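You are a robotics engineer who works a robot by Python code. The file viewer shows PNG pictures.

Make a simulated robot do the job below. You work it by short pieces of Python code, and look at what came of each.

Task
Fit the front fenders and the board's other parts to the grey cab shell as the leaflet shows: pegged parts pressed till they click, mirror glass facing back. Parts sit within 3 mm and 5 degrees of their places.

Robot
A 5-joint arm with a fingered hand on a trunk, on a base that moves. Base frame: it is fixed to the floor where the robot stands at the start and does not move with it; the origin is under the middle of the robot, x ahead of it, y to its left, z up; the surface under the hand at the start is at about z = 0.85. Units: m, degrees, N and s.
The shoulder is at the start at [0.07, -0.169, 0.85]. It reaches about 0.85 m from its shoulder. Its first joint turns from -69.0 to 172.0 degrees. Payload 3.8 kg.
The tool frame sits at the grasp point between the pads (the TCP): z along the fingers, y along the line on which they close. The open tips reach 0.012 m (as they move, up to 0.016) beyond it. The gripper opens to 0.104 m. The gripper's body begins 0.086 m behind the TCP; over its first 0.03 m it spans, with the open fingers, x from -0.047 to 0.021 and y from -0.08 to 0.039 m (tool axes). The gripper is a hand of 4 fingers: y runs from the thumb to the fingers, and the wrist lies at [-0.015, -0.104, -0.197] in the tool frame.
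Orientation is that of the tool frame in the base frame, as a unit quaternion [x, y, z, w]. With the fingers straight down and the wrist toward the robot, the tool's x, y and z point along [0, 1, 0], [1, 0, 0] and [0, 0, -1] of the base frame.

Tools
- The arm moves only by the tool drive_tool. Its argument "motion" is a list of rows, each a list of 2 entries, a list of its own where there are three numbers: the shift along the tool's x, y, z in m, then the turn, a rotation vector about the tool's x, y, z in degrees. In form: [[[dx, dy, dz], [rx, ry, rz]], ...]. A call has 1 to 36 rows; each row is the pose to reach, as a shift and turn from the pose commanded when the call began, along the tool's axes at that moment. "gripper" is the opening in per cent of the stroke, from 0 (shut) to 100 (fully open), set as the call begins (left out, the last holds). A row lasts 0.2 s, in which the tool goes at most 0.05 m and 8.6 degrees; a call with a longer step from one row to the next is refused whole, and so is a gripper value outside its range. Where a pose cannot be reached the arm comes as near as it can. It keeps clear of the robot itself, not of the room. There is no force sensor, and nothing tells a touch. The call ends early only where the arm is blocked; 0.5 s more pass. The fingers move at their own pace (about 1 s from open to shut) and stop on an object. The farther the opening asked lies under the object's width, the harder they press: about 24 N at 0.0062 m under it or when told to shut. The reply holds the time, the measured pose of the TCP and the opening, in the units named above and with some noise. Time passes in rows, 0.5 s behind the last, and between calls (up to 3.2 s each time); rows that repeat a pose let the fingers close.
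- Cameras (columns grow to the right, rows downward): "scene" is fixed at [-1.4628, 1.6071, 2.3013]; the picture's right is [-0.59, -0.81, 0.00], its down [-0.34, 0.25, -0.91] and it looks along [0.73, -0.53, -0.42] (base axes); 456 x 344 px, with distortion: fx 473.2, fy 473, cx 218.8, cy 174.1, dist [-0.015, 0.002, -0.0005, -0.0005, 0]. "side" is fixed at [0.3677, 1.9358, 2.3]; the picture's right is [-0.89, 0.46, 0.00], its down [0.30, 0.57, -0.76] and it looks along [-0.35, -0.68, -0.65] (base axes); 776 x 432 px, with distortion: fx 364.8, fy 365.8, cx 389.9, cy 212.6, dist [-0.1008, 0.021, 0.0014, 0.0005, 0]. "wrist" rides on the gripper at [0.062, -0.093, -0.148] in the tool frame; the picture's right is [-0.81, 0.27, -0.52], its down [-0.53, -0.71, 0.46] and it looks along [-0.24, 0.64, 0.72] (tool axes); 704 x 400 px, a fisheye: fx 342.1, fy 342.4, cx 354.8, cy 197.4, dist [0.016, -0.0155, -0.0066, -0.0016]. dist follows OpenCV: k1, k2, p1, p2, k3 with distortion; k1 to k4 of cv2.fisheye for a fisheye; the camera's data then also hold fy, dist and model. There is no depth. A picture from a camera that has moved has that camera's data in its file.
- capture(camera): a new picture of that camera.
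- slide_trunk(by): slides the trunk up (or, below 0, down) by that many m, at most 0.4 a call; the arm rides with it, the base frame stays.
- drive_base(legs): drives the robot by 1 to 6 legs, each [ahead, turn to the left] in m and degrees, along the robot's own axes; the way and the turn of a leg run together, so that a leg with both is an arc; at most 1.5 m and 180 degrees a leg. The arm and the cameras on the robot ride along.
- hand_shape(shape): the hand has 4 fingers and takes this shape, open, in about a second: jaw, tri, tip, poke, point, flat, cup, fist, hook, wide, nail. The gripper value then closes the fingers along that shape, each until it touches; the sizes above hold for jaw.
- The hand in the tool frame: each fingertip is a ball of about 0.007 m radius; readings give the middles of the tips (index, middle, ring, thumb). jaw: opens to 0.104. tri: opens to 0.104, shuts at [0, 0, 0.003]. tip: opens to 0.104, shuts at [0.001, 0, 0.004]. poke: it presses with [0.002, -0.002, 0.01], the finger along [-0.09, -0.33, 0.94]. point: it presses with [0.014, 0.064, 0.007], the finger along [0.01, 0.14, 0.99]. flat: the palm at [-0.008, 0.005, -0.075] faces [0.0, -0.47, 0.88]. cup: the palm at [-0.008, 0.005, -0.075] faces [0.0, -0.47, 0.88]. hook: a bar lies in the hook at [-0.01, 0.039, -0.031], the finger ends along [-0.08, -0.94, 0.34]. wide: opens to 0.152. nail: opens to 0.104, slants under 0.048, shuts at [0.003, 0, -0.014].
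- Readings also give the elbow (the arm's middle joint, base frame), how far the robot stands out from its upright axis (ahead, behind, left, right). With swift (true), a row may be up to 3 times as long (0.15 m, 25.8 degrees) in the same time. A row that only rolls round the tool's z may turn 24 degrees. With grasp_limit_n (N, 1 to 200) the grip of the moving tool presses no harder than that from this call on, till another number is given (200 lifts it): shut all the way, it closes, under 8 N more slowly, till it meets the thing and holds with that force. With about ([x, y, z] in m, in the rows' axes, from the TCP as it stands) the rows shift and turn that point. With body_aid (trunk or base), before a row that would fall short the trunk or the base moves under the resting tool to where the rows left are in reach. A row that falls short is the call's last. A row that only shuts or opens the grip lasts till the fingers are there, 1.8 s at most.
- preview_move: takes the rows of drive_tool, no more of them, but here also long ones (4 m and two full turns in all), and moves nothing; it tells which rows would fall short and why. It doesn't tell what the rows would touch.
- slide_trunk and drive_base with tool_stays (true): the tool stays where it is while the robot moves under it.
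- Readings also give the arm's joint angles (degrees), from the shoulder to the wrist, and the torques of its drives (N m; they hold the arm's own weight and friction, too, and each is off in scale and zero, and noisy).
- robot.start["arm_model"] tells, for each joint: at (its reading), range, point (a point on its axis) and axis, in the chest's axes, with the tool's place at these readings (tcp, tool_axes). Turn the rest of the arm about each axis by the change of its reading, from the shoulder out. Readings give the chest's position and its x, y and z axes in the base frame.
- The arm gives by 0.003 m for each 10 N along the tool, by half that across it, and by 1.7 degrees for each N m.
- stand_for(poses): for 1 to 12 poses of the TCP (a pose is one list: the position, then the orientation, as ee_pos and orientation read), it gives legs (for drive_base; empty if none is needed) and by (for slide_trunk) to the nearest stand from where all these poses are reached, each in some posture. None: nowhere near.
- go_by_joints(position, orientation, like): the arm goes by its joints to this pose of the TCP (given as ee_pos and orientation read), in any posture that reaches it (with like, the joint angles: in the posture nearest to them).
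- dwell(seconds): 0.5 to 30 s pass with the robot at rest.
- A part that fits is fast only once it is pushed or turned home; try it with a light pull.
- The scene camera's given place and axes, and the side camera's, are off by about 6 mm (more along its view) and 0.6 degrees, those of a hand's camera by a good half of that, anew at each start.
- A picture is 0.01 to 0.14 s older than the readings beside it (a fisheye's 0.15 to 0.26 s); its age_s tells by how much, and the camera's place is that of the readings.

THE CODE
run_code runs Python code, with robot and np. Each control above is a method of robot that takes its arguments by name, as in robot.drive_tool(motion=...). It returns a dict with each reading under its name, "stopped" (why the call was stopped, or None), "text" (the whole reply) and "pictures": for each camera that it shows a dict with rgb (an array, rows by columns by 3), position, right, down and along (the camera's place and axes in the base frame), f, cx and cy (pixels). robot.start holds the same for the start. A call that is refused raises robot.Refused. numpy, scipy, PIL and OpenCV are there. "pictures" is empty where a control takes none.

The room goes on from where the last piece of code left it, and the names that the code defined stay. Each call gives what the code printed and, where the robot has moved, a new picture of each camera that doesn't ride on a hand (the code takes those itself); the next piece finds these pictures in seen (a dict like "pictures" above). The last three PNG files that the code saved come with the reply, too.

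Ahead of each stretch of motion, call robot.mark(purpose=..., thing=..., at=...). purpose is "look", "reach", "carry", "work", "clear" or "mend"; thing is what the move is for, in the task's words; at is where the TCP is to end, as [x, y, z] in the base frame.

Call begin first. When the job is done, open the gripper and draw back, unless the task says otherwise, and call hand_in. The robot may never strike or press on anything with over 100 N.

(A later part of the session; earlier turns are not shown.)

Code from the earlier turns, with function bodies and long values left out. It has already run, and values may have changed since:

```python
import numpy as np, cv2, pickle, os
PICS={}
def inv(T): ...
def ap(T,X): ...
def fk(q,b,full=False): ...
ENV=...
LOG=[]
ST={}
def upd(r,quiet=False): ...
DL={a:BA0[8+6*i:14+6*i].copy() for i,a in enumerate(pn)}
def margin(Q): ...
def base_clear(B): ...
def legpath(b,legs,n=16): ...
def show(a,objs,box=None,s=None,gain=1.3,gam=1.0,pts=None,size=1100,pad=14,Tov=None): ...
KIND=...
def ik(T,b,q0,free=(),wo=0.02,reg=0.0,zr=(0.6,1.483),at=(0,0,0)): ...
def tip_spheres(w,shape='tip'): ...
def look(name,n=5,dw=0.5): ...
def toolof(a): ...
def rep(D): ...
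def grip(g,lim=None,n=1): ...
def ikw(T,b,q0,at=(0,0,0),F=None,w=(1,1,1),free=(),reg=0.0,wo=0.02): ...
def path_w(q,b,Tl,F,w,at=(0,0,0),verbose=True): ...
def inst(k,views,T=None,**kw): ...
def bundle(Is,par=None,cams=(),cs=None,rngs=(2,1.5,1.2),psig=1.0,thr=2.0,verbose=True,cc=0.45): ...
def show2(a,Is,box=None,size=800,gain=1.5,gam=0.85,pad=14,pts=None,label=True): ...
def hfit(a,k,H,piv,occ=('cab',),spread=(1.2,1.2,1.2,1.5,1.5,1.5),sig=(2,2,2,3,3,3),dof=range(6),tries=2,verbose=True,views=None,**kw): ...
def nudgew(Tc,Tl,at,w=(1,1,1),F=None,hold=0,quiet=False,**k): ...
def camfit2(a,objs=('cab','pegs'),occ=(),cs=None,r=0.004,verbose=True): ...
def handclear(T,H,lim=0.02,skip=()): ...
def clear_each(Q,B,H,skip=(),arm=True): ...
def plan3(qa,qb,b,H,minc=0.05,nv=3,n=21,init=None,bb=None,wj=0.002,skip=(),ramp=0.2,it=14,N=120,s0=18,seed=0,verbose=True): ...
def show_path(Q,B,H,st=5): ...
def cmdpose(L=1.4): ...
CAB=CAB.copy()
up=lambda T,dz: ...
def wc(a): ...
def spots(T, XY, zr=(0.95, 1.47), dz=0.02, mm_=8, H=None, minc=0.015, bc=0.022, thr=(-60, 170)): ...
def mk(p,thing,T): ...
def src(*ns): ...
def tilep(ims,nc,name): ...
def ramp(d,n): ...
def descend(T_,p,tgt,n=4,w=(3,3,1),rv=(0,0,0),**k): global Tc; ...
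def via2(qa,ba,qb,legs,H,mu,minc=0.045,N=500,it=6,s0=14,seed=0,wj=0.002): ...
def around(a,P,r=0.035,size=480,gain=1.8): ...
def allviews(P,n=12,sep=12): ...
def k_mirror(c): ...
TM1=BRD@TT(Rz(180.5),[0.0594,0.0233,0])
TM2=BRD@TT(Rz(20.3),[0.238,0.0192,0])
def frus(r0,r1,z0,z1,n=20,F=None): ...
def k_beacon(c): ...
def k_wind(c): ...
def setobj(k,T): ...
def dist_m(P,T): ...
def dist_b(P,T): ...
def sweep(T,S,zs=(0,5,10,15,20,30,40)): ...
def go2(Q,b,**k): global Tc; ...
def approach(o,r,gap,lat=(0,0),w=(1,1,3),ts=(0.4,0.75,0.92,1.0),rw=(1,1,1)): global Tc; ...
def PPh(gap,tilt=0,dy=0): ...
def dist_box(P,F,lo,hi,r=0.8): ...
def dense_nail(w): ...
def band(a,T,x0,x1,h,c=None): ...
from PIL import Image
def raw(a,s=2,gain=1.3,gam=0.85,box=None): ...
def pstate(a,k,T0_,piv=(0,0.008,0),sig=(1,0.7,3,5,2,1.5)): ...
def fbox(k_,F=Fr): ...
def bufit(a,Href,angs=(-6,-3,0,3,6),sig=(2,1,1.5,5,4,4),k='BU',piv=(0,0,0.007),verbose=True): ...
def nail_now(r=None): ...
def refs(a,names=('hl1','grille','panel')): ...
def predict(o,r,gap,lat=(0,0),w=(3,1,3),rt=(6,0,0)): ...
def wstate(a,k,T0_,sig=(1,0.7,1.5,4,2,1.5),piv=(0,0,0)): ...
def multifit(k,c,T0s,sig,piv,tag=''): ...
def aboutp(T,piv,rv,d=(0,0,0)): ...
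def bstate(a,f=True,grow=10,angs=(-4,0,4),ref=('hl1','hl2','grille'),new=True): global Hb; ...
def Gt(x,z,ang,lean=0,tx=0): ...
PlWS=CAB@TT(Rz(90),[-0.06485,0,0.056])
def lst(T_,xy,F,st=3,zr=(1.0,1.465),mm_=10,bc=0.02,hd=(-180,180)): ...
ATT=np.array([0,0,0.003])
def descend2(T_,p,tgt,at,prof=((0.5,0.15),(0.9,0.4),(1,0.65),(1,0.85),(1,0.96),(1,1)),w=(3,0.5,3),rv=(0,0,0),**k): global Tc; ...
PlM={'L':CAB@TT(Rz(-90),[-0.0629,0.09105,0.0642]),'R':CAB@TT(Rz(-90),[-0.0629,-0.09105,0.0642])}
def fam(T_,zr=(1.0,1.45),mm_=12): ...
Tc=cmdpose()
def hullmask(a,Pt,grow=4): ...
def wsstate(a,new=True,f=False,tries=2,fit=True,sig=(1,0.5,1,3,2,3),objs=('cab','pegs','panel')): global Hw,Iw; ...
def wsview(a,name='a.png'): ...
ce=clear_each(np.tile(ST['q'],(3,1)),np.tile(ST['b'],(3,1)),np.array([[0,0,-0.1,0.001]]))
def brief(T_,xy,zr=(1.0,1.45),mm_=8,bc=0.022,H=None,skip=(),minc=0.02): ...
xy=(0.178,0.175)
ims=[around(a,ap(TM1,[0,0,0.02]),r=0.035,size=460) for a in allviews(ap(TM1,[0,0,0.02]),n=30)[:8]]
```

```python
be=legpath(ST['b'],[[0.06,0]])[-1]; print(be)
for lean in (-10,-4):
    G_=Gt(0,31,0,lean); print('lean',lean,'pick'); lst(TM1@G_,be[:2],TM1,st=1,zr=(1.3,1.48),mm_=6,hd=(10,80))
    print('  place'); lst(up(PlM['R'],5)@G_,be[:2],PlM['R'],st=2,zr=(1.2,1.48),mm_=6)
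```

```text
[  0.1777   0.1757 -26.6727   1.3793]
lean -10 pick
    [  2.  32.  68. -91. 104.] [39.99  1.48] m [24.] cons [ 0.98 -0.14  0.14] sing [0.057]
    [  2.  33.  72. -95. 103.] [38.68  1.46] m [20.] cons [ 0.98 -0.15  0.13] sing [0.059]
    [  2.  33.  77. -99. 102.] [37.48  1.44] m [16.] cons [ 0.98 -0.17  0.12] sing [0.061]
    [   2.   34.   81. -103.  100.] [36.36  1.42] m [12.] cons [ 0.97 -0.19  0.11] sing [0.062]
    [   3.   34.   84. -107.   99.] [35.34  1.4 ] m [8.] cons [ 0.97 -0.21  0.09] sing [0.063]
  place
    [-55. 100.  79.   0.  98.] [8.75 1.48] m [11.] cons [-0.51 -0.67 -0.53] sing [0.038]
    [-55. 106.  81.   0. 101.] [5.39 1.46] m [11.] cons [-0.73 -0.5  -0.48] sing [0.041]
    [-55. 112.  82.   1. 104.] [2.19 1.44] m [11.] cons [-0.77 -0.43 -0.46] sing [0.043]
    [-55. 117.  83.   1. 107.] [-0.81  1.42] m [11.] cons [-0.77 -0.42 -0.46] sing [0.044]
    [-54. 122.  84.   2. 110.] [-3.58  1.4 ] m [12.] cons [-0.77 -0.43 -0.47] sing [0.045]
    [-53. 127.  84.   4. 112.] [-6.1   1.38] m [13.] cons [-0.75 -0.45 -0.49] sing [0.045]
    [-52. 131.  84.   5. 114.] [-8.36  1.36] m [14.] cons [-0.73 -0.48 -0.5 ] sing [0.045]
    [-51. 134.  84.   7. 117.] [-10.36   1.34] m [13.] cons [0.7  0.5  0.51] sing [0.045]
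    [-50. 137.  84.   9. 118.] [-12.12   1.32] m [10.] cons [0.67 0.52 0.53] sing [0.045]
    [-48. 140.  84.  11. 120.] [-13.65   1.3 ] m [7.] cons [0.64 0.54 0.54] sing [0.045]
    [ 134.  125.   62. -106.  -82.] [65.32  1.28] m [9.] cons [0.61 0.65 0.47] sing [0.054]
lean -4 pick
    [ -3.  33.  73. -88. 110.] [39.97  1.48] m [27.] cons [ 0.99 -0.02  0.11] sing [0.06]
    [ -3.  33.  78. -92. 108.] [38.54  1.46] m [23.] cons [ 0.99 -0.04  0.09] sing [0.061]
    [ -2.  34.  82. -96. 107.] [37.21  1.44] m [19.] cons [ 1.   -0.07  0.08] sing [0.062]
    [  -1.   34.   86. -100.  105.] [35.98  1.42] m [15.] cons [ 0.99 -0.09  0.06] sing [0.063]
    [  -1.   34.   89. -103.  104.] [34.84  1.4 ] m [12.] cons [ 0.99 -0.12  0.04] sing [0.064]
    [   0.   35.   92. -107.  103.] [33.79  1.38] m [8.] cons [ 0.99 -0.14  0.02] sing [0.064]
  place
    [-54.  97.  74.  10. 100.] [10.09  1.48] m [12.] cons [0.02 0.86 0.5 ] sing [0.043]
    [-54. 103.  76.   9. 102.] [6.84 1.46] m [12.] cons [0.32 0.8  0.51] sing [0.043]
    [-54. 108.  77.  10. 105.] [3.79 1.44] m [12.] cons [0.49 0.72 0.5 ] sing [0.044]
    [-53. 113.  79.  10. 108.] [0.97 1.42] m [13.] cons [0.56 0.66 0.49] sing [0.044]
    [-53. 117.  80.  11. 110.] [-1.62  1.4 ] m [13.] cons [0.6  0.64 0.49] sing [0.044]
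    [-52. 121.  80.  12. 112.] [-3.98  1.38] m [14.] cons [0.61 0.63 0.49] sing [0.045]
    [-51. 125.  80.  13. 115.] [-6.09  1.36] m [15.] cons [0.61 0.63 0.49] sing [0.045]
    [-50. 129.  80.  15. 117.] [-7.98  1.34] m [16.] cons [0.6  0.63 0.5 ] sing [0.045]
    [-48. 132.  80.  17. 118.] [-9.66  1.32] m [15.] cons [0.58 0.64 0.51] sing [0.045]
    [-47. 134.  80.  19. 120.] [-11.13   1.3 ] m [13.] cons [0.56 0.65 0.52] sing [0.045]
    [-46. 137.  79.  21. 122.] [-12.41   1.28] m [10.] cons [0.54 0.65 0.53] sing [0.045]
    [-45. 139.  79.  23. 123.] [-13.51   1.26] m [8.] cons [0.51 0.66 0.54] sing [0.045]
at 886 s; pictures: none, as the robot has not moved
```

```python
Gm=Gt(0,31,0,-6); Tpk=TM1@Gm
qpk,bpk,e1,e2=ik(Tpk,np.r_[be[:2],38,1.45],np.array([-1,33,78,-95,106.]),free=[2]); print(qpk.round(1),bpk.round(3))
qpre=ikw(up(Tpk,30),bpk,qpk,F=TM1,w=(1,1,1),at=ATT); print(qpre[0].round(1),qpre[3].round(1)); qpre=qpre[0]
b0=ST['bb'].copy(); q0=ik(Tc,b0,ST['q'],at=ATT)[0]
Q1=path_w(q0,b0,[up(Tc,d) for d in (6,16,28)],CAB,(1,1,1),at=ATT)
bh=b0.copy(); bh[3]=1.483
legs=[[0.06,0],[0,round(float(bpk[2]-ST['b'][2]),2)]]; Bl=legpath(bh,legs); Hs=tip_spheres(0.104,'tip')
show_path(np.tile(Q1[-1],(len(Bl),1)),Bl,Hs,st=5); print(base_clear(Bl).min())
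res=plan3(Q1[-1],qpre,Bl[-1],Hs,minc=0.05); show_path(res,np.tile(Bl[-1],(len(res),1)),Hs,st=5)
```

```text
[ -0.9  33.2  78.1 -95.4 105.7] [ 0.178  0.176 37.872  1.45 ]
[  -1.9   35.    84.3 -101.3  105.8] [ 1.9 -0.1  0.2]
end q [ 37.5   0.1  87.7 -73.8 -44.6] mm 0.00 deg [-0.  0. -0.]
[[ 38.      0.     88.    -74.    -45.      0.666  -0.276   1.206   0.119]
 [ 38.      0.     88.    -74.    -45.      0.684  -0.285   1.206   0.112]
 [ 38.      0.     88.    -74.    -45.      0.702  -0.294   1.206   0.108]
 [ 38.      0.     88.    -74.    -45.      0.72   -0.303   1.206   0.104]
 [ 38.      0.     88.    -74.    -45.      0.858  -0.071   1.206   0.136]
 [ 38.      0.     88.    -74.    -45.      0.901   0.195   1.206   0.113]
 [ 38.      0.     88.    -74.    -45.      0.843   0.459   1.206   0.121]]
len 0.87 {} self 0.024 margin 23
0.04503226007391031
plan cost 0.95 len 0.56 (direct 0.55) minclear 0.062 mid 0.106 margin 14 self 0.024
[[  38.       0.      88.     -74.     -45.       0.843    0.459    1.206    0.121]
 [  33.       5.      91.     -80.     -25.       0.835    0.402    1.169    0.132]
 [  29.      10.      93.     -85.      -7.       0.826    0.345    1.132    0.146]
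 [  24.      16.      93.     -90.      12.       0.815    0.286    1.096    0.165]
 [  19.      21.      93.     -94.      31.       0.803    0.226    1.063    0.163]
 [  14.      25.      92.     -97.      50.       0.789    0.165    1.031    0.147]
 [   8.      29.      91.    -100.      69.       0.773    0.103    1.003    0.122]
 [   3.      33.      88.    -101.      88.       0.756    0.04     0.977    0.075]
 [  -2.      35.      84.    -101.     106.       0.736   -0.021    0.954    0.065]]
len 0.56 {} self 0.024 margin 14
at 886 s; pictures: none, as the robot has not moved
```

```python
mk('clear','windscreen',up(Tc,130))
Tc=nudgew(Tc,[up(Tc,2.5),up(Tc,3)],ATT,w=(1,1,1),gripper=18)
Tc=nudgew(Tc,[up(Tc,d) for d in (5,14,25)],ATT,w=(1,1,1))
look('w334'); camfit2('w334',['cab','pegs','panel'],occ=('cab',))
Iws=inst('ws',['w334'],PlWS,dof=range(6),sig=(1,0.6,2,1,1,0.5),piv=(0,0,0.027),occ=[dict(kind='cab',mirror=None,T=CAB)]); bundle([Iws],verbose=False); print(rep(inv(PlWS)@Iws['T']),Iws['score'])
Image.fromarray(show('w334',['ws'],size=1200,pad=30)).save('a.png')
```

```text
end q [ 35.5   0.1  85.8 -69.9 -44.6] mm 0.00 deg [-0.  0. -0.]
nudge t 886.4 None w 0.0099 tq [15.61  0.32  7.78  0.99  0.06] []
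end q [ 37.5   0.1  87.7 -73.8 -44.6] mm 0.00 deg [-0.  0. -0.]
nudge t 887.5 None w 0.0198 tq [16.62  0.53  7.83  0.96  0.04] []
cam w334 coarse 0.77 [-1.6  0.4  0.   0.3  1.9  1.7] [893, 337, 346]
(array([ 0.38, -0.13,  0.26]), array([-0.31, -0.24,  0.03])) 176.55462428862864
at 888 s; pictures: scene, side, a.png
```

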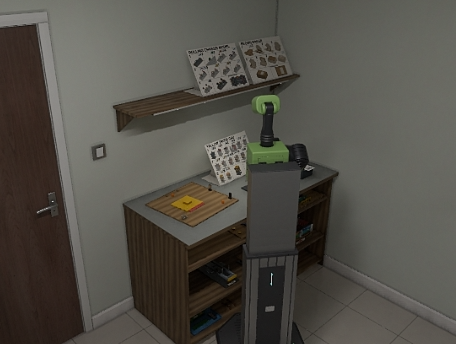

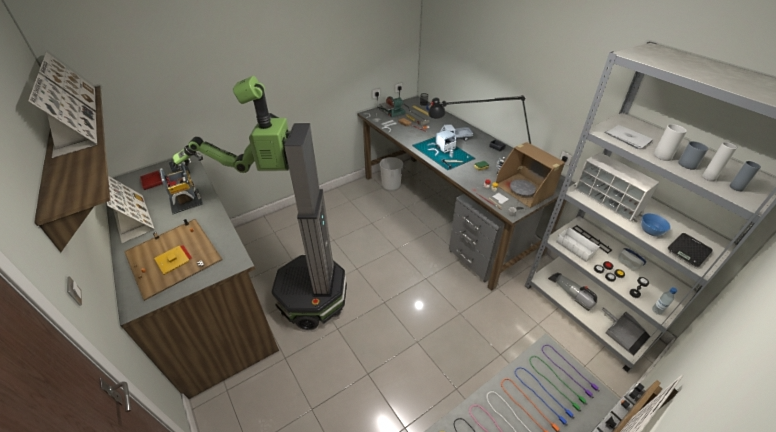

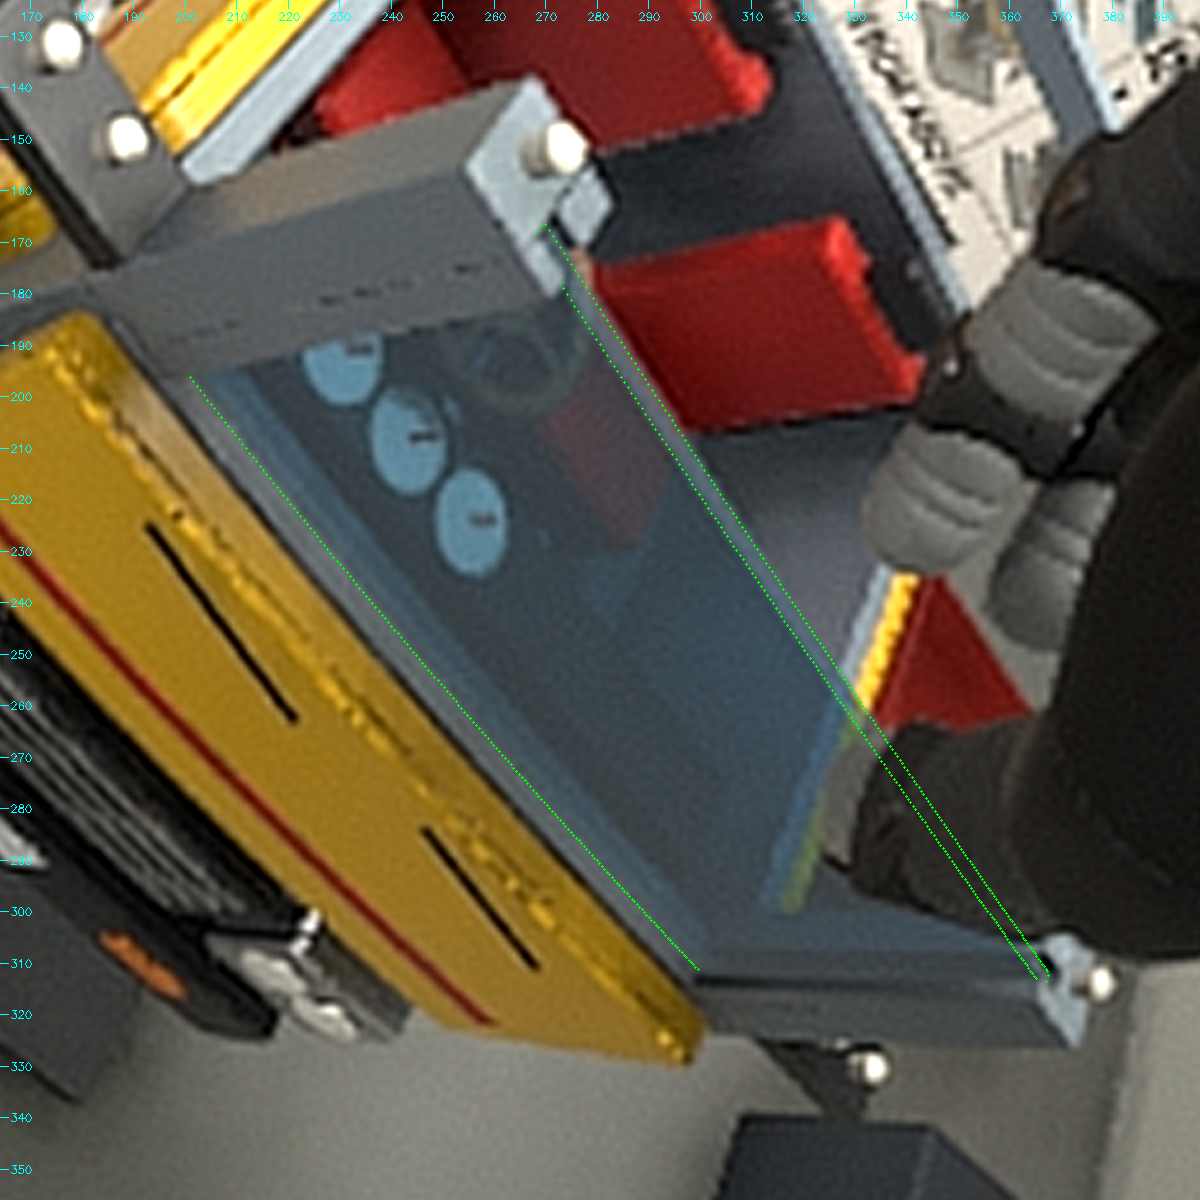

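```python
r_=upd(robot.slide_trunk(by=round(1.483-ST['b'][3],4)))
mk('reach','mirror',Tpk)
r_=upd(robot.hand_shape(shape='tip'))
r_=upd(robot.drive_base(legs=[[0.06,0],[0,round(float(bpk[2]-ST['b'][2]),2)]])); print([l for l in r_['text'].split('\n') if 'short' in l or 'bump' in l])
Tc=cmdpose(); ST['bb']=ST['b'].copy()
qpk,bpk,e1,e2=ik(Tpk,np.r_[ST['b'][:3],1.45],qpk,free=[3]); print(qpk.round(1),bpk.round(3),e1,e2)
qpre=ikw(up(Tpk,28),bpk,qpk,F=TM1,w=(1,1,1),at=ATT)[0]
qa=ik(Tc,ST['bb'],ST['q'],at=ATT)[0]
res=plan3(qa,qpre,ST['bb'],Hs,minc=0.05); show_path(res,np.tile(ST['bb'],(len(res),1)),Hs,st=10)
```

```text
t 889.8 stop None tcp [0.6657, -0.2771, 1.204] q [ 37.3   0.1  87.8 -73.6 -44.6] b [  0.1241   0.201  -26.6727   1.485 ] w 0.0198 tq [16.61  0.69  8.01  1.01  0.1 ]
t 890.7 stop None tcp [0.6665, -0.2769, 1.2043] q [ 37.3   0.1  87.8 -73.7 -44.6] b [  0.124    0.2012 -26.6727   1.485 ] w 0.0943 tq [15.89  0.32  7.7   1.01  0.08]
t 895.1 stop None tcp [0.8488, 0.4454, 1.2052] q [ 37.3   0.2  87.8 -73.7 -44.6] b [ 0.1786  0.1744 36.9146  1.4831] w 0.0969 tq [15.5  -0.15  7.68  1.    0.05]
[]
[ -0.7  33.5  81.8 -98.7 104.8] [ 0.179  0.174 36.915  1.433] 2.384721781853972e-12 1.2623873532404874e-13
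plan cost 0.94 len 0.54 (direct 0.54) minclear 0.075 mid 0.117 margin 11 self 0.024
[[  37.       0.      88.     -74.     -45.       0.848    0.447    1.205    0.12 ]
 [  29.      10.      93.     -85.      -7.       0.831    0.336    1.136    0.142]
 [  20.      21.      93.     -95.      31.       0.807    0.218    1.072    0.174]
 [   9.      29.      92.    -101.      67.       0.775    0.099    1.016    0.13 ]
 [  -1.      35.      87.    -104.     105.       0.735   -0.021    0.969    0.077]]
len 0.54 {} self 0.024 margin 11
at 899 s; pictures: scene, side
```

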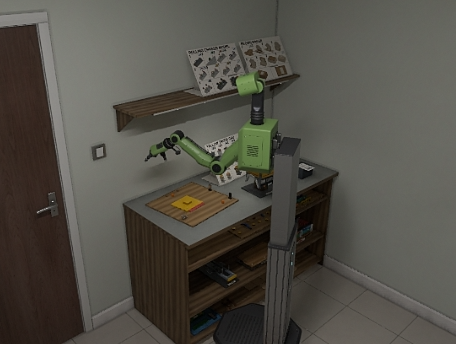

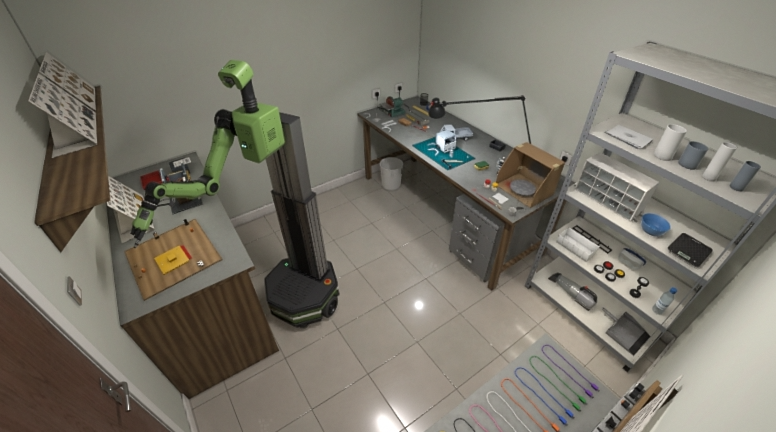

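```python
look('w335')
res=plan3(qa,qpk,ST['bb'],tip_spheres(0.03,'tip'),minc=0.04); show_path(res,np.tile(ST['bb'],(len(res),1)),tip_spheres(0.03,'tip'),st=10)
go2(res,ST['bb'],gripper=20)
look('w336')
tilep([raw('w335',s=1.4),show('w336',['m1','bc1'],size=980,pad=40)],2,'a.png')
```

```text
plan cost 0.95 len 0.55 (direct 0.55) minclear 0.035 mid 0.106 margin 16 self 0.024
[[ 37.      0.     88.    -74.    -45.      0.848   0.447   1.205   0.12 ]
 [ 29.     10.     92.    -84.     -8.      0.831   0.334   1.13    0.147]
 [ 20.     20.     92.    -92.     28.      0.808   0.218   1.058   0.165]
 [ 10.     28.     88.    -98.     67.      0.776   0.099   0.995   0.125]
 [ -1.     34.     82.    -99.    105.      0.735  -0.021   0.941   0.035]]
len 0.55 {'p_m1': 0.0349} self 0.024 margin 16
rows 21 t 912.3 None q [ -0.9  33.6  82.  -98.6 104.8] w 0.0197 tq [ 5.69  9.79  6.63 -0.12  0.04] err [-0.42  0.12 -0.92] []
at 913 s; pictures: scene, side, a.png
```

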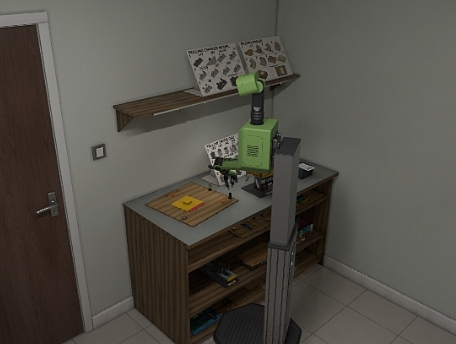

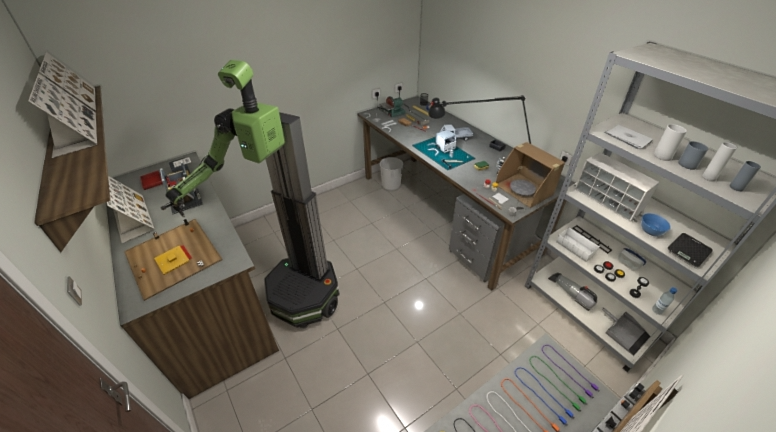

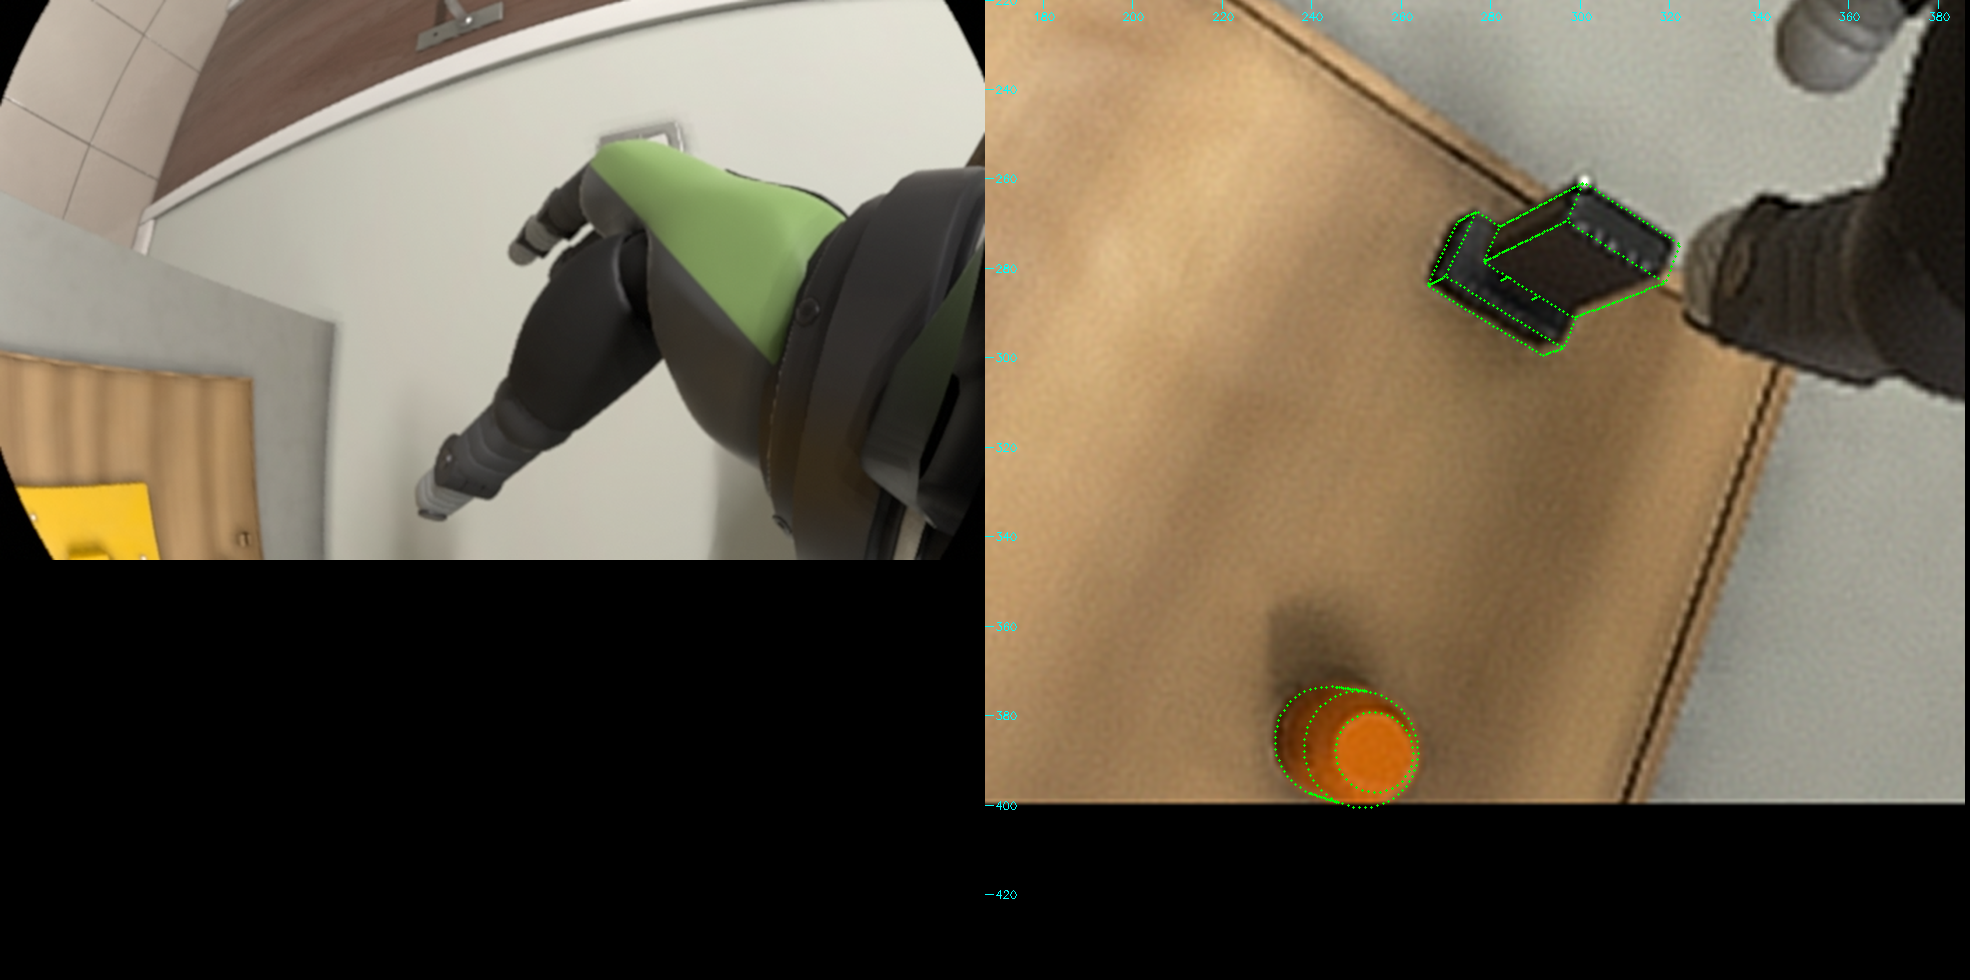

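```python
def solidpick(a,k,T0_,G_,objs=None,dof=(0,1,5),sig=(3,3,3),at=ATT):
    DL[a]=np.zeros(6)
    I=inst(k,[a],T0_,dof=dof,sig=sig,sp=0.0007); bundle([I],verbose=False,rngs=(3,2,1.5,1.2)); T_=I['T']
    Hd=inv(T_)@toolof(a); p=ap(Hd,at)*1000; r=rep(Hd@inv(G_))[1]; ft=np.array(PICS[a]['r']['fingertips'])[[0,-1]]
    print(a,'score %.0f'%I['score'],'moved',*rep(inv(T0_)@T_),'| tcp',p.round(1),'deg',r,'tips',(ap(Hd,ft)*1000).round(1).tolist()); return I,p,r
Im,p,r=solidpick('w336','m1',TM1,Gm)
Image.fromarray(show2('w336',[Im],size=900,pad=12,gain=2.2)).save('a.png'); print(ST['r']['fingertips'])
```

```text
Traceback (most recent call last):
  File "code718", line 6, in <module>
    Im,p,r=solidpick('w336','m1',TM1,Gm)
           ~~~~~~~~~^^^^^^^^^^^^^^^^^^^^
  File "code718", line 3, in solidpick
    I=inst(k,[a],T0_,dof=dof,sig=sig,sp=0.0007); bundle([I],verbose=False,rngs=(3,2,1.5,1.2)); T_=I['T']
                                                 ~~~~~~^^^^^^^^^^^^^^^^^^^^^^^^^^^^^^^^^^^^^^
ValueError: operands could not be broadcast together with shapes (3,) (6,)
at 913 s; pictures: none, as the robot has not moved
```

```python
def solidpick(a,k,T0_,G_,objs=None,dof=(0,1,5),sig=(3,3,3,3,3,3),at=ATT):
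    DL[a]=np.zeros(6)
    I=inst(k,[a],T0_,dof=dof,sig=sig,sp=0.0007); bundle([I],verbose=False,rngs=(3,2,1.5,1.2)); T_=I['T']
    Hd=inv(T_)@toolof(a); p=ap(Hd,at)*1000; r=rep(Hd@inv(G_))[1]; ft=np.array(PICS[a]['r']['fingertips'])[[0,-1]]
    print(a,'score %.0f'%I['score'],'moved',*rep(inv(T0_)@T_),'| tcp',p.round(1),'deg',r,'tips',(ap(Hd,ft)*1000).round(1).tolist()); return I,p,r
Im,p,r=solidpick('w336','m1',TM1,Gm)
Image.fromarray(show2('w336',[Im],size=900,pad=12,gain=2.2)).save('a.png'); print(ST['r']['fingertips'])
```

```text
w336 score 211 moved [-0.75  0.3   0.  ] [0.   0.   2.93] | tcp [ 0.4  1.5 80.9] deg [-0.02  0.13 -2.76] tips [[0.6, 18.6, 79.7], [-0.4, -16.6, 80.6]]
[[0.0007, 0.0171, 0.0041], [-0.0096, -0.0045, -0.0475], [-0.0254, -0.0073, -0.0553], [-0.0001, -0.0181, 0.0033]]
at 913 s; pictures: a.png
```

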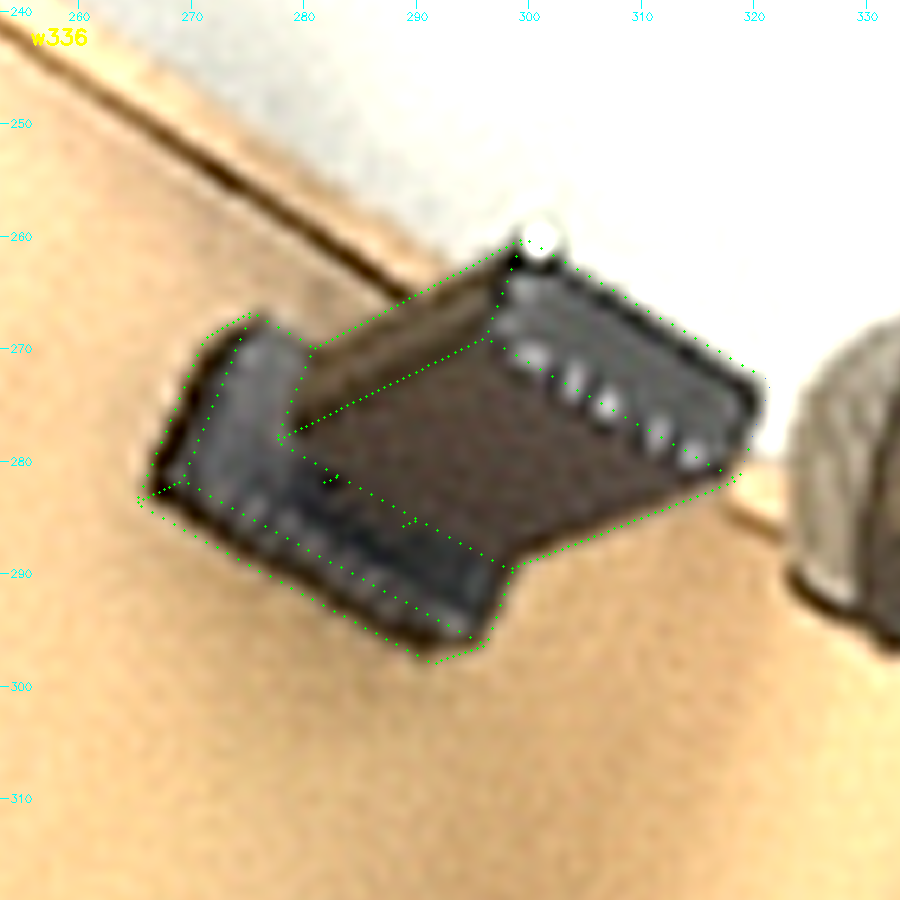

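```python
r_=upd(robot.slide_trunk(by=-0.0495))
Tc=cmdpose(); ST['bb']=ST['b'].copy()
look('w337'); base_=LOG[-2:]
Im,p,r=solidpick('w337','m1',Im['T'],Gm)
Image.fromarray(show2('w337',[Im],size=1000,pad=20,gain=2.0)).save('a.png')
```

```text
t 914.0 stop None tcp [0.7349, -0.0211, 0.8931] q [ -0.9  33.6  82.  -98.6 104.8] b [ 0.1776  0.1747 36.8699  1.4337] w 0.0197 tq [6.14 9.31 6.03 0.06 0.02]
w337 score 109 moved [-1.58 -0.67  0.  ] [ 0.    0.   -2.08] | tcp [-0.1  0.8 33. ] deg [ 0.02  0.11 -0.73] tips [[-0.5, 17.9, 31.8], [-0.2, -17.3, 32.7]]
at 914 s; pictures: scene, side, a.png
```

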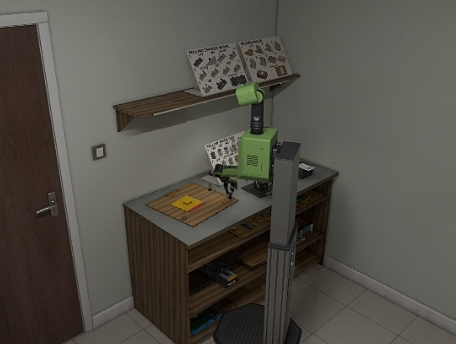

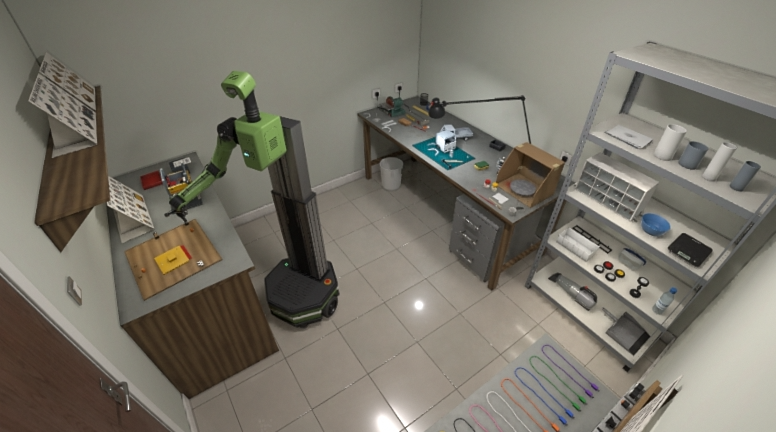

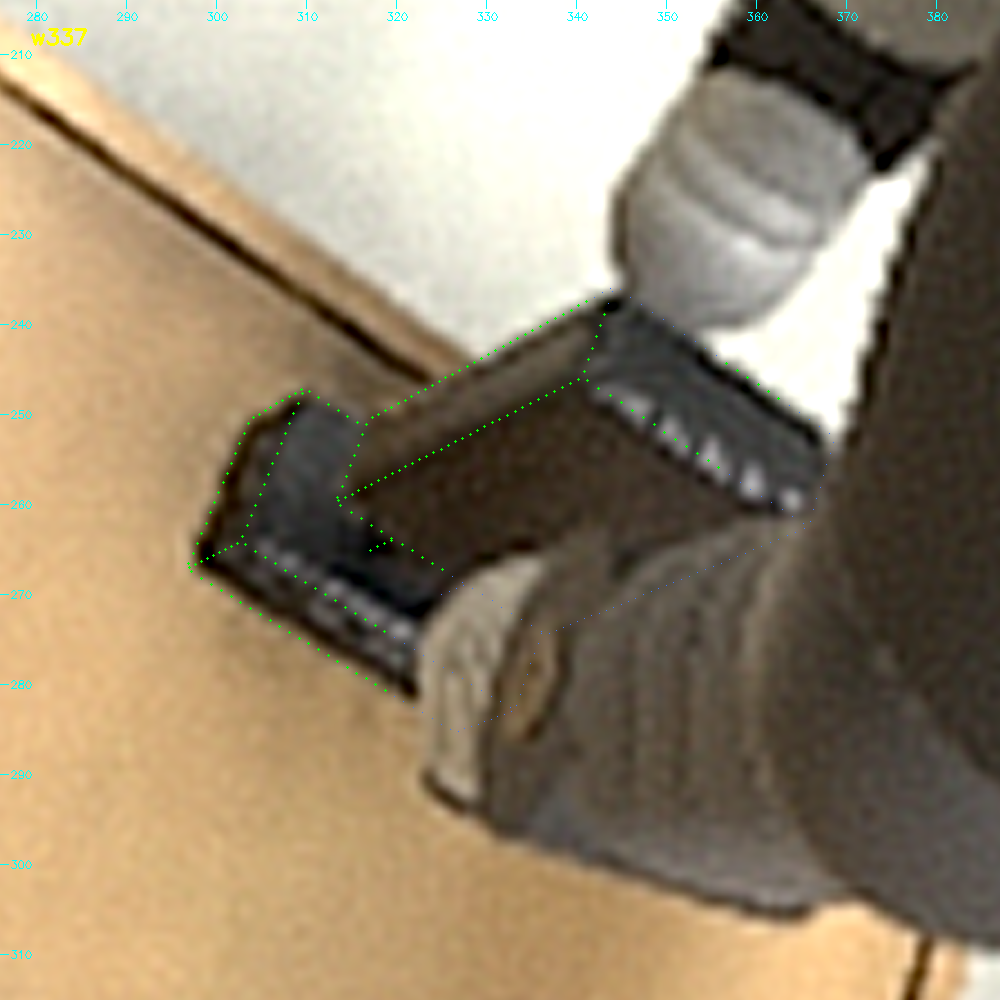

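```python
grip(0,16)
look('w338'); print(ST['r']['fingertips'],ST['r']['gripper_width'])
Hm0=inv(toolof('w337'))@Im['T']
def mfit(a,k,H0,sig=(2,1,1.5,5,5,6),tries=3,occ=(),verbose=True,spread=(1,0.7,1,3,3,4)):
    I=hfit(a,k,H0,piv=(0,0,0.032),occ=occ,sig=sig,tries=tries,spread=spread,verbose=verbose,sp=0.0007); H_=I['T']
    print('   tcp in part',(ap(inv(H_),ATT)*1000).round(1),rep(inv(H_)@inv(Gm))[1],'base in tool',(H_[:3,3]*1000).round(2)); return I
Im=mfit('w338','m1',Hm0); Hm=Im['T']
Image.fromarray(show2('w338',[Im],size=1000,pad=20,gain=2.0)).save('a.png')
```

```text
grip t 916.0 w 0.0057 tips [0.0003, 0.0099, 0.0034] [0.0001, -0.0075, 0.0027] None
[[0.0009, 0.0092, 0.0043], [-0.0091, -0.0031, -0.0545], [-0.0248, -0.0053, -0.0639], [0.0001, -0.0075, 0.0027]] 0.006
  hfit w338 score 124 change at piv [-0.97  1.32  0.32] [-0.08 -2.59 -0.42]
  hfit w338 score 123 change at piv [-0.98  1.3   0.28] [ 0.04 -2.61 -0.71]
  hfit w338 score 123 change at piv [-1.    1.28  0.36] [-0.01 -2.61 -0.7 ]
   tcp in part [ 0.9 -0.5 32.6] [ 0.08  2.7  -0.31] base in tool [ 2.79  0.46 35.51]
at 916 s; pictures: scene, side, a.png
```

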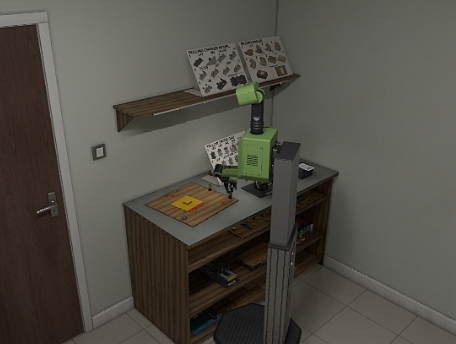

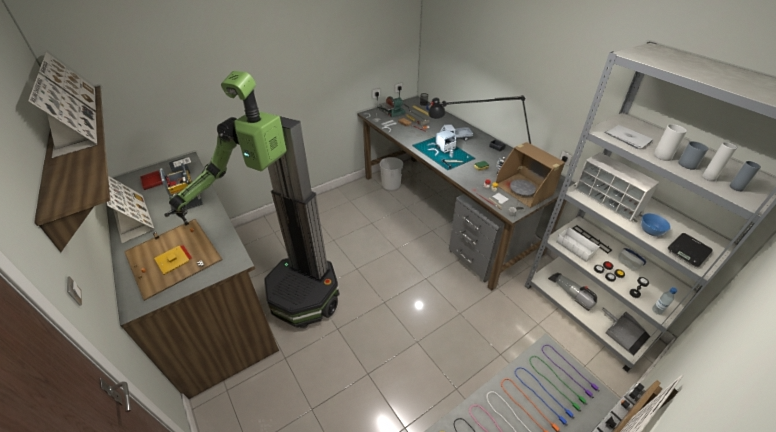

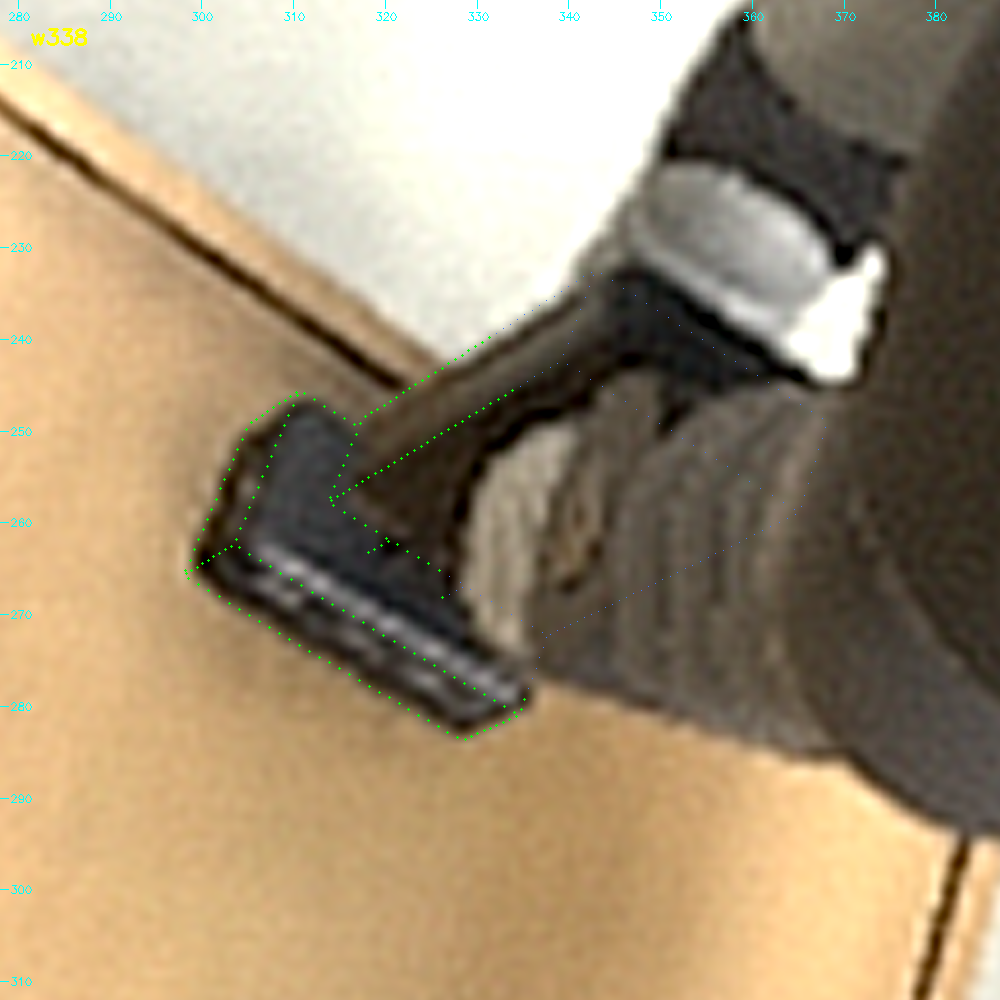

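```python
ENV.pop('p_m1',None)
mk('carry','mirror',PlM['R']@inv(Hm))
r_=upd(robot.slide_trunk(by=round(1.483-ST['b'][3],4)))
Tc=cmdpose(); ST['bb']=ST['b'].copy()
look('w339'); print(ST['r']['fingertips'],ST['r']['gripper_width'])
Im=mfit('w339','m1',Hm0,sig=(2,1,0.7,5,4,6)); Hm=Im['T']
Image.fromarray(show2('w339',[Im],size=1000,pad=20,gain=2.0)).save('a.png')
Tst=up(PlM['R'],4)@inv(Hm)
R2=lst(Tst,ST['b'][:2],CAB,st=2,zr=(1.2,1.48),mm_=4)
```

```text
t 917.7 stop None tcp [0.7353, -0.0204, 0.94] q [ -0.8  33.5  81.8 -98.5 104.8] b [ 0.1799  0.1755 36.8699  1.4842] w 0.006 tq [ 5.94 10.04  6.59 -0.15  0.06]
[[0.0011, 0.01, 0.0037], [-0.0097, -0.0027, -0.0581], [-0.0245, -0.0051, -0.0649], [0.0001, -0.0075, 0.0027]] 0.006
  hfit w339 score 141 change at piv [-1.    1.31 -0.02] [ 0.28 -2.82 -0.61]
  hfit w339 score 140 change at piv [-1.01  1.34 -0.03] [ 0.23 -2.83 -0.51]
  hfit w339 score 114 change at piv [-1.43  0.53  0.21] [-3.52 -2.51 -2.93]
   tcp in part [ 1.  -0.5 32.9] [-0.28  2.92 -0.12] base in tool [ 2.73  0.65 35.85]
    [-54.  98.  73.  11. 100.] [9.9  1.48] m [12.] cons [ 0.87 -0.02  0.5 ] sing [0.044]
    [-54. 103.  75.  11. 103.] [6.64 1.46] m [12.] cons [ 0.81 -0.29  0.51] sing [0.044]
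    [-54. 108.  77.  11. 106.] [3.6  1.44] m [12.] cons [ 0.74 -0.45  0.5 ] sing [0.044]
    [-53. 113.  78.  12. 108.] [0.79 1.42] m [13.] cons [ 0.69 -0.53  0.49] sing [0.044]
    [-53. 117.  79.  12. 111.] [-1.77  1.4 ] m [13.] cons [ 0.66 -0.57  0.48] sing [0.045]
    [-52. 121.  79.  13. 113.] [-4.1   1.38] m [14.] cons [ 0.65 -0.58  0.49] sing [0.045]
    [-51. 125.  80.  15. 115.] [-6.19  1.36] m [15.] cons [ 0.65 -0.58  0.49] sing [0.045]
    [-50. 128.  80.  16. 117.] [-8.05  1.34] m [16.] cons [ 0.65 -0.57  0.5 ] sing [0.045]
    [-48. 131.  80.  18. 119.] [-9.7   1.32] m [16.] cons [ 0.66 -0.56  0.51] sing [0.045]
    [-47. 134.  79.  20. 120.] [-11.15   1.3 ] m [13.] cons [ 0.66 -0.54  0.52] sing [0.045]
    [-46. 137.  79.  22. 122.] [-12.4    1.28] m [10.] cons [ 0.67 -0.52  0.53] sing [0.045]
    [-45. 139.  78.  24. 123.] [-13.49   1.26] m [8.] cons [ 0.68 -0.5   0.53] sing [0.045]
    [-43. 141.  77.  27. 125.] [-14.42   1.24] m [6.] cons [ 0.69 -0.48  0.54] sing [0.045]
at 918 s; pictures: scene, side, a.png
```

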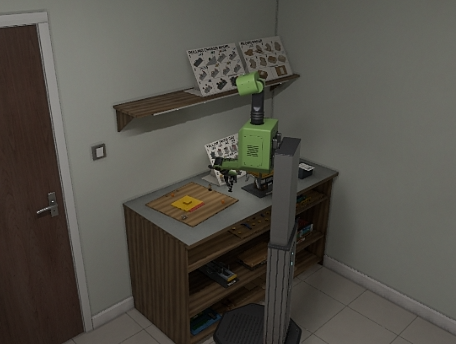

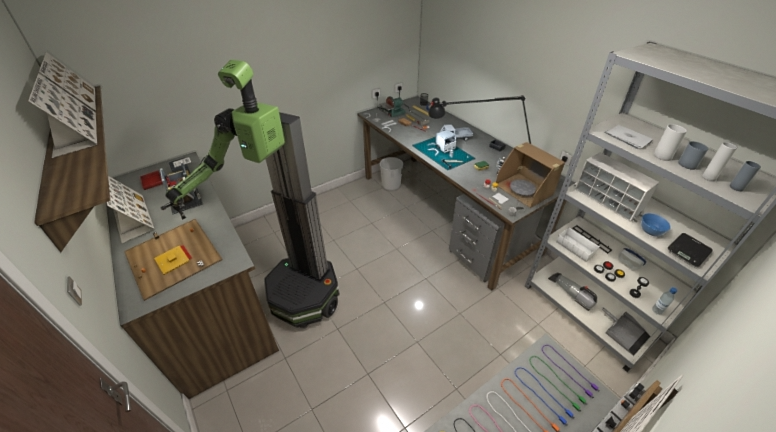

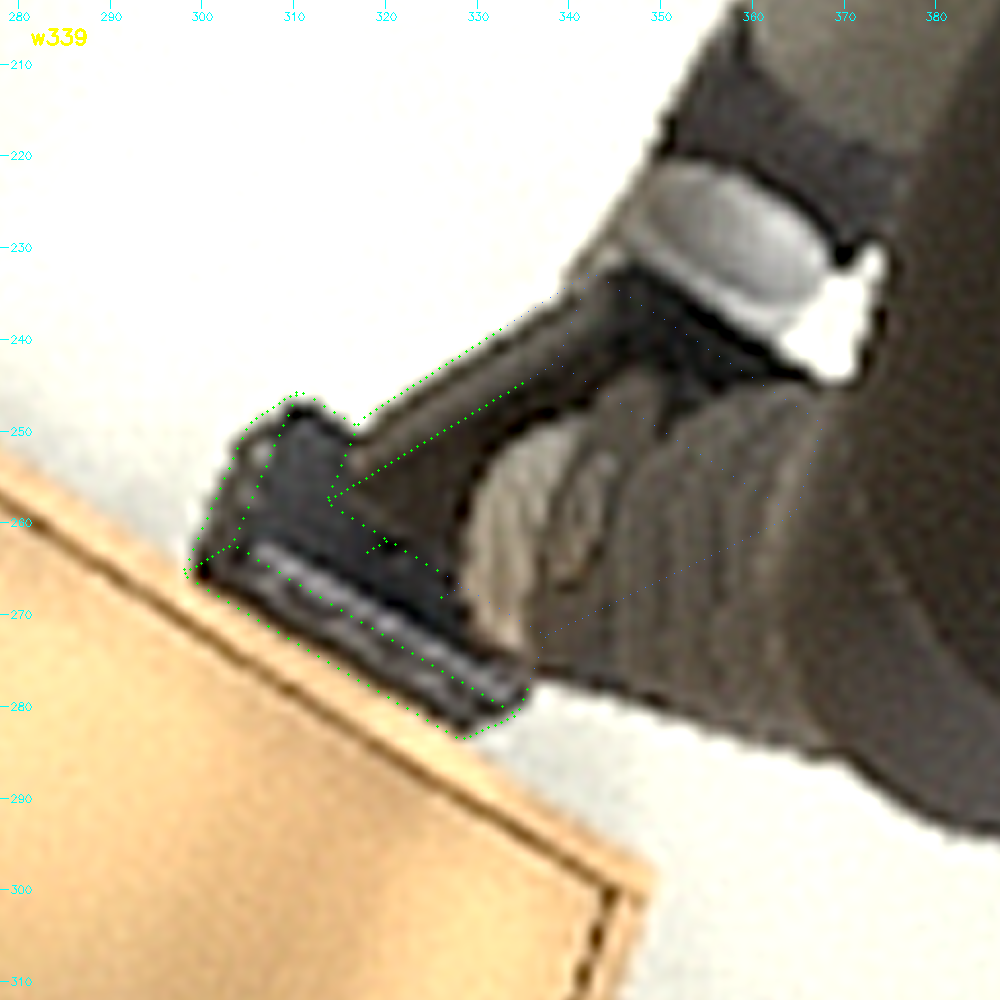

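```python
If,p,r=solidpick('w338','m1',toolof('w338')@Hm0,Gm); Hflat=inv(toolof('w338'))@If['T']; print('flat: base in tool',(Hflat[:3,3]*1000).round(2))
MIR=np.array([[x,y,z] for x in (-11.4,11.4) for y in (-6.2,6.2) for z in (0,7.5)]+[[x,y,z] for x in (-8.7,8.7) for y in (-3.3,3.3) for z in (13.6,27,41.4)])/1000
Hs=np.r_[tip_spheres(0.006,'tip'),np.c_[ap(Hm,MIR),np.zeros(len(MIR))]]
Tst=up(PlM['R'],4)@inv(Hflat)
qpl,bpl,e1,e2=ik(Tst,np.r_[ST['b'][:2],-7,1.35],np.array([-50,127,80,15,116.]),free=[2]); print(qpl.round(1),bpl.round(3))
qa=ik(Tc,ST['bb'],ST['q'],at=ATT)[0]
res=plan3(qa,qpl,ST['bb'],Hs,minc=0.05); show_path(res,np.tile(ST['bb'],(len(res),1)),Hs,st=5)
Bl=legpath(ST['b'],[[0,bpl[2]-ST['b'][2]]]); show_path(np.tile(qpl,(len(Bl),1)),Bl,Hs,st=4)
Bt=np.tile(bpl,(6,1)); Bt[:,3]=np.linspace(1.484,1.35,6); show_path(np.tile(qpl,(6,1)),Bt,Hs,st=1)
```

```text
w338 score 106 moved [ 0.34  1.47 -0.  ] [ 0.   -0.    1.06] | tcp [-0.4 -0.7 33. ] deg [ 0.02  0.11 -1.79] tips [[-0.9, 8.6, 31.6], [-0.8, -8.2, 33.3]]
flat: base in tool [ 2.97  0.66 35.84]
[-50.8 130.3  82.8  10.  117.7] [ 0.18   0.176 -8.765  1.35 ]
plan cost 0.71 len 0.37 (direct 0.37) minclear 0.032 mid 0.100 margin 15 self 0.114
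[[ -1.     33.     82.    -99.    105.      0.736  -0.02    0.941   0.048]
 [-11.     39.     95.    -84.    106.      0.765  -0.008   0.971   0.077]
 [-20.     48.    103.    -69.    106.      0.789   0.003   1.01    0.116]
 [-27.     60.    106.    -53.    108.      0.81    0.017   1.05    0.137]
 [-34.     73.    106.    -39.    110.      0.828   0.036   1.087   0.163]
 [-39.     88.    103.    -25.    113.      0.846   0.059   1.121   0.195]
 [-43.    103.     98.    -13.    116.      0.867   0.086   1.154   0.161]
 [-47.    117.     92.     -1.    118.      0.89    0.116   1.187   0.093]
 [-51.    130.     83.     10.    118.      0.914   0.148   1.214   0.032]]
len 0.37 {'bench': 0.0542, 'shelf': 0.0266, 'board': 0.0476} self 0.114 margin 15
[[-51.    130.     83.     10.    118.      0.914   0.148   1.214   0.032]
 [-51.    130.     83.     10.    118.      0.891  -0.007   1.214   0.078]
 [-51.    130.     83.     10.    118.      0.837  -0.153   1.214   0.101]
 [-51.    130.     83.     10.    118.      0.753  -0.284   1.214   0.097]]
len 0.58 {'shelf': 0.0268} self 0.149 margin 15
[[-51.    130.     83.     10.    118.      0.673  -0.369   1.214   0.086]
 [-51.    130.     83.     10.    118.      0.673  -0.369   1.187   0.059]
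 [-51.    130.     83.     10.    118.      0.673  -0.369   1.16    0.032]
 [-51.    130.     83.     10.    118.      0.673  -0.369   1.133   0.007]
 [-51.    130.     83.     10.    118.      0.673  -0.369   1.106   0.005]
 [-51.    130.     83.     10.    118.      0.673  -0.369   1.08   -0.   ]]
len 0.13 {'c_front': 0.0128, 'c_sideR': 0.0128, 'c_fpR': 0.0046, 'c_brkR': -0.0004, 'dash': 0.0274, 'a_doorR': 0.0137, 'a_panel': 0.0154, 'a_ws': 0.0155} self 0.149 margin 15
at 918 s; pictures: none, as the robot has not moved
```

```python
for i in (36,37,38):
    qv=res[i]; print(i,qv.round(0))
    Bl=legpath(ST['b'],[[0,-45]]); show_path(np.tile(qv,(len(Bl),1)),Bl,Hs,st=15)
    be_=Bl[-1].copy(); print((ap(inv(CAB),ap(fk(qv,be_)@Hm,np.zeros(3)))*1000).round(0))
```

```text
36 [-47. 120.  90.   1. 118.]
[[-47.    120.     90.      1.    118.      0.895   0.122   1.193   0.08 ]
 [-47.    120.     90.      1.    118.      0.648  -0.368   1.193   0.067]]
len 0.56 {} self 0.166 margin 19
[-84. -86. 181.]
37 [-48. 123.  88.   3. 118.]
[[-48.    123.     88.      3.    118.      0.9     0.129   1.198   0.068]
 [-48.    123.     88.      3.    118.      0.656  -0.367   1.198   0.072]]
len 0.57 {} self 0.162 margin 18
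[-77. -86. 187.]
38 [-49. 125.  87.   5. 118.]
[[-49.    125.     87.      5.    118.      0.904   0.135   1.204   0.055]
 [-49.    125.     87.      5.    118.      0.663  -0.366   1.204   0.076]]
len 0.57 {'shelf': 0.0503} self 0.158 margin 17
[-70. -86. 193.]
at 918 s; pictures: none, as the robot has not moved
```

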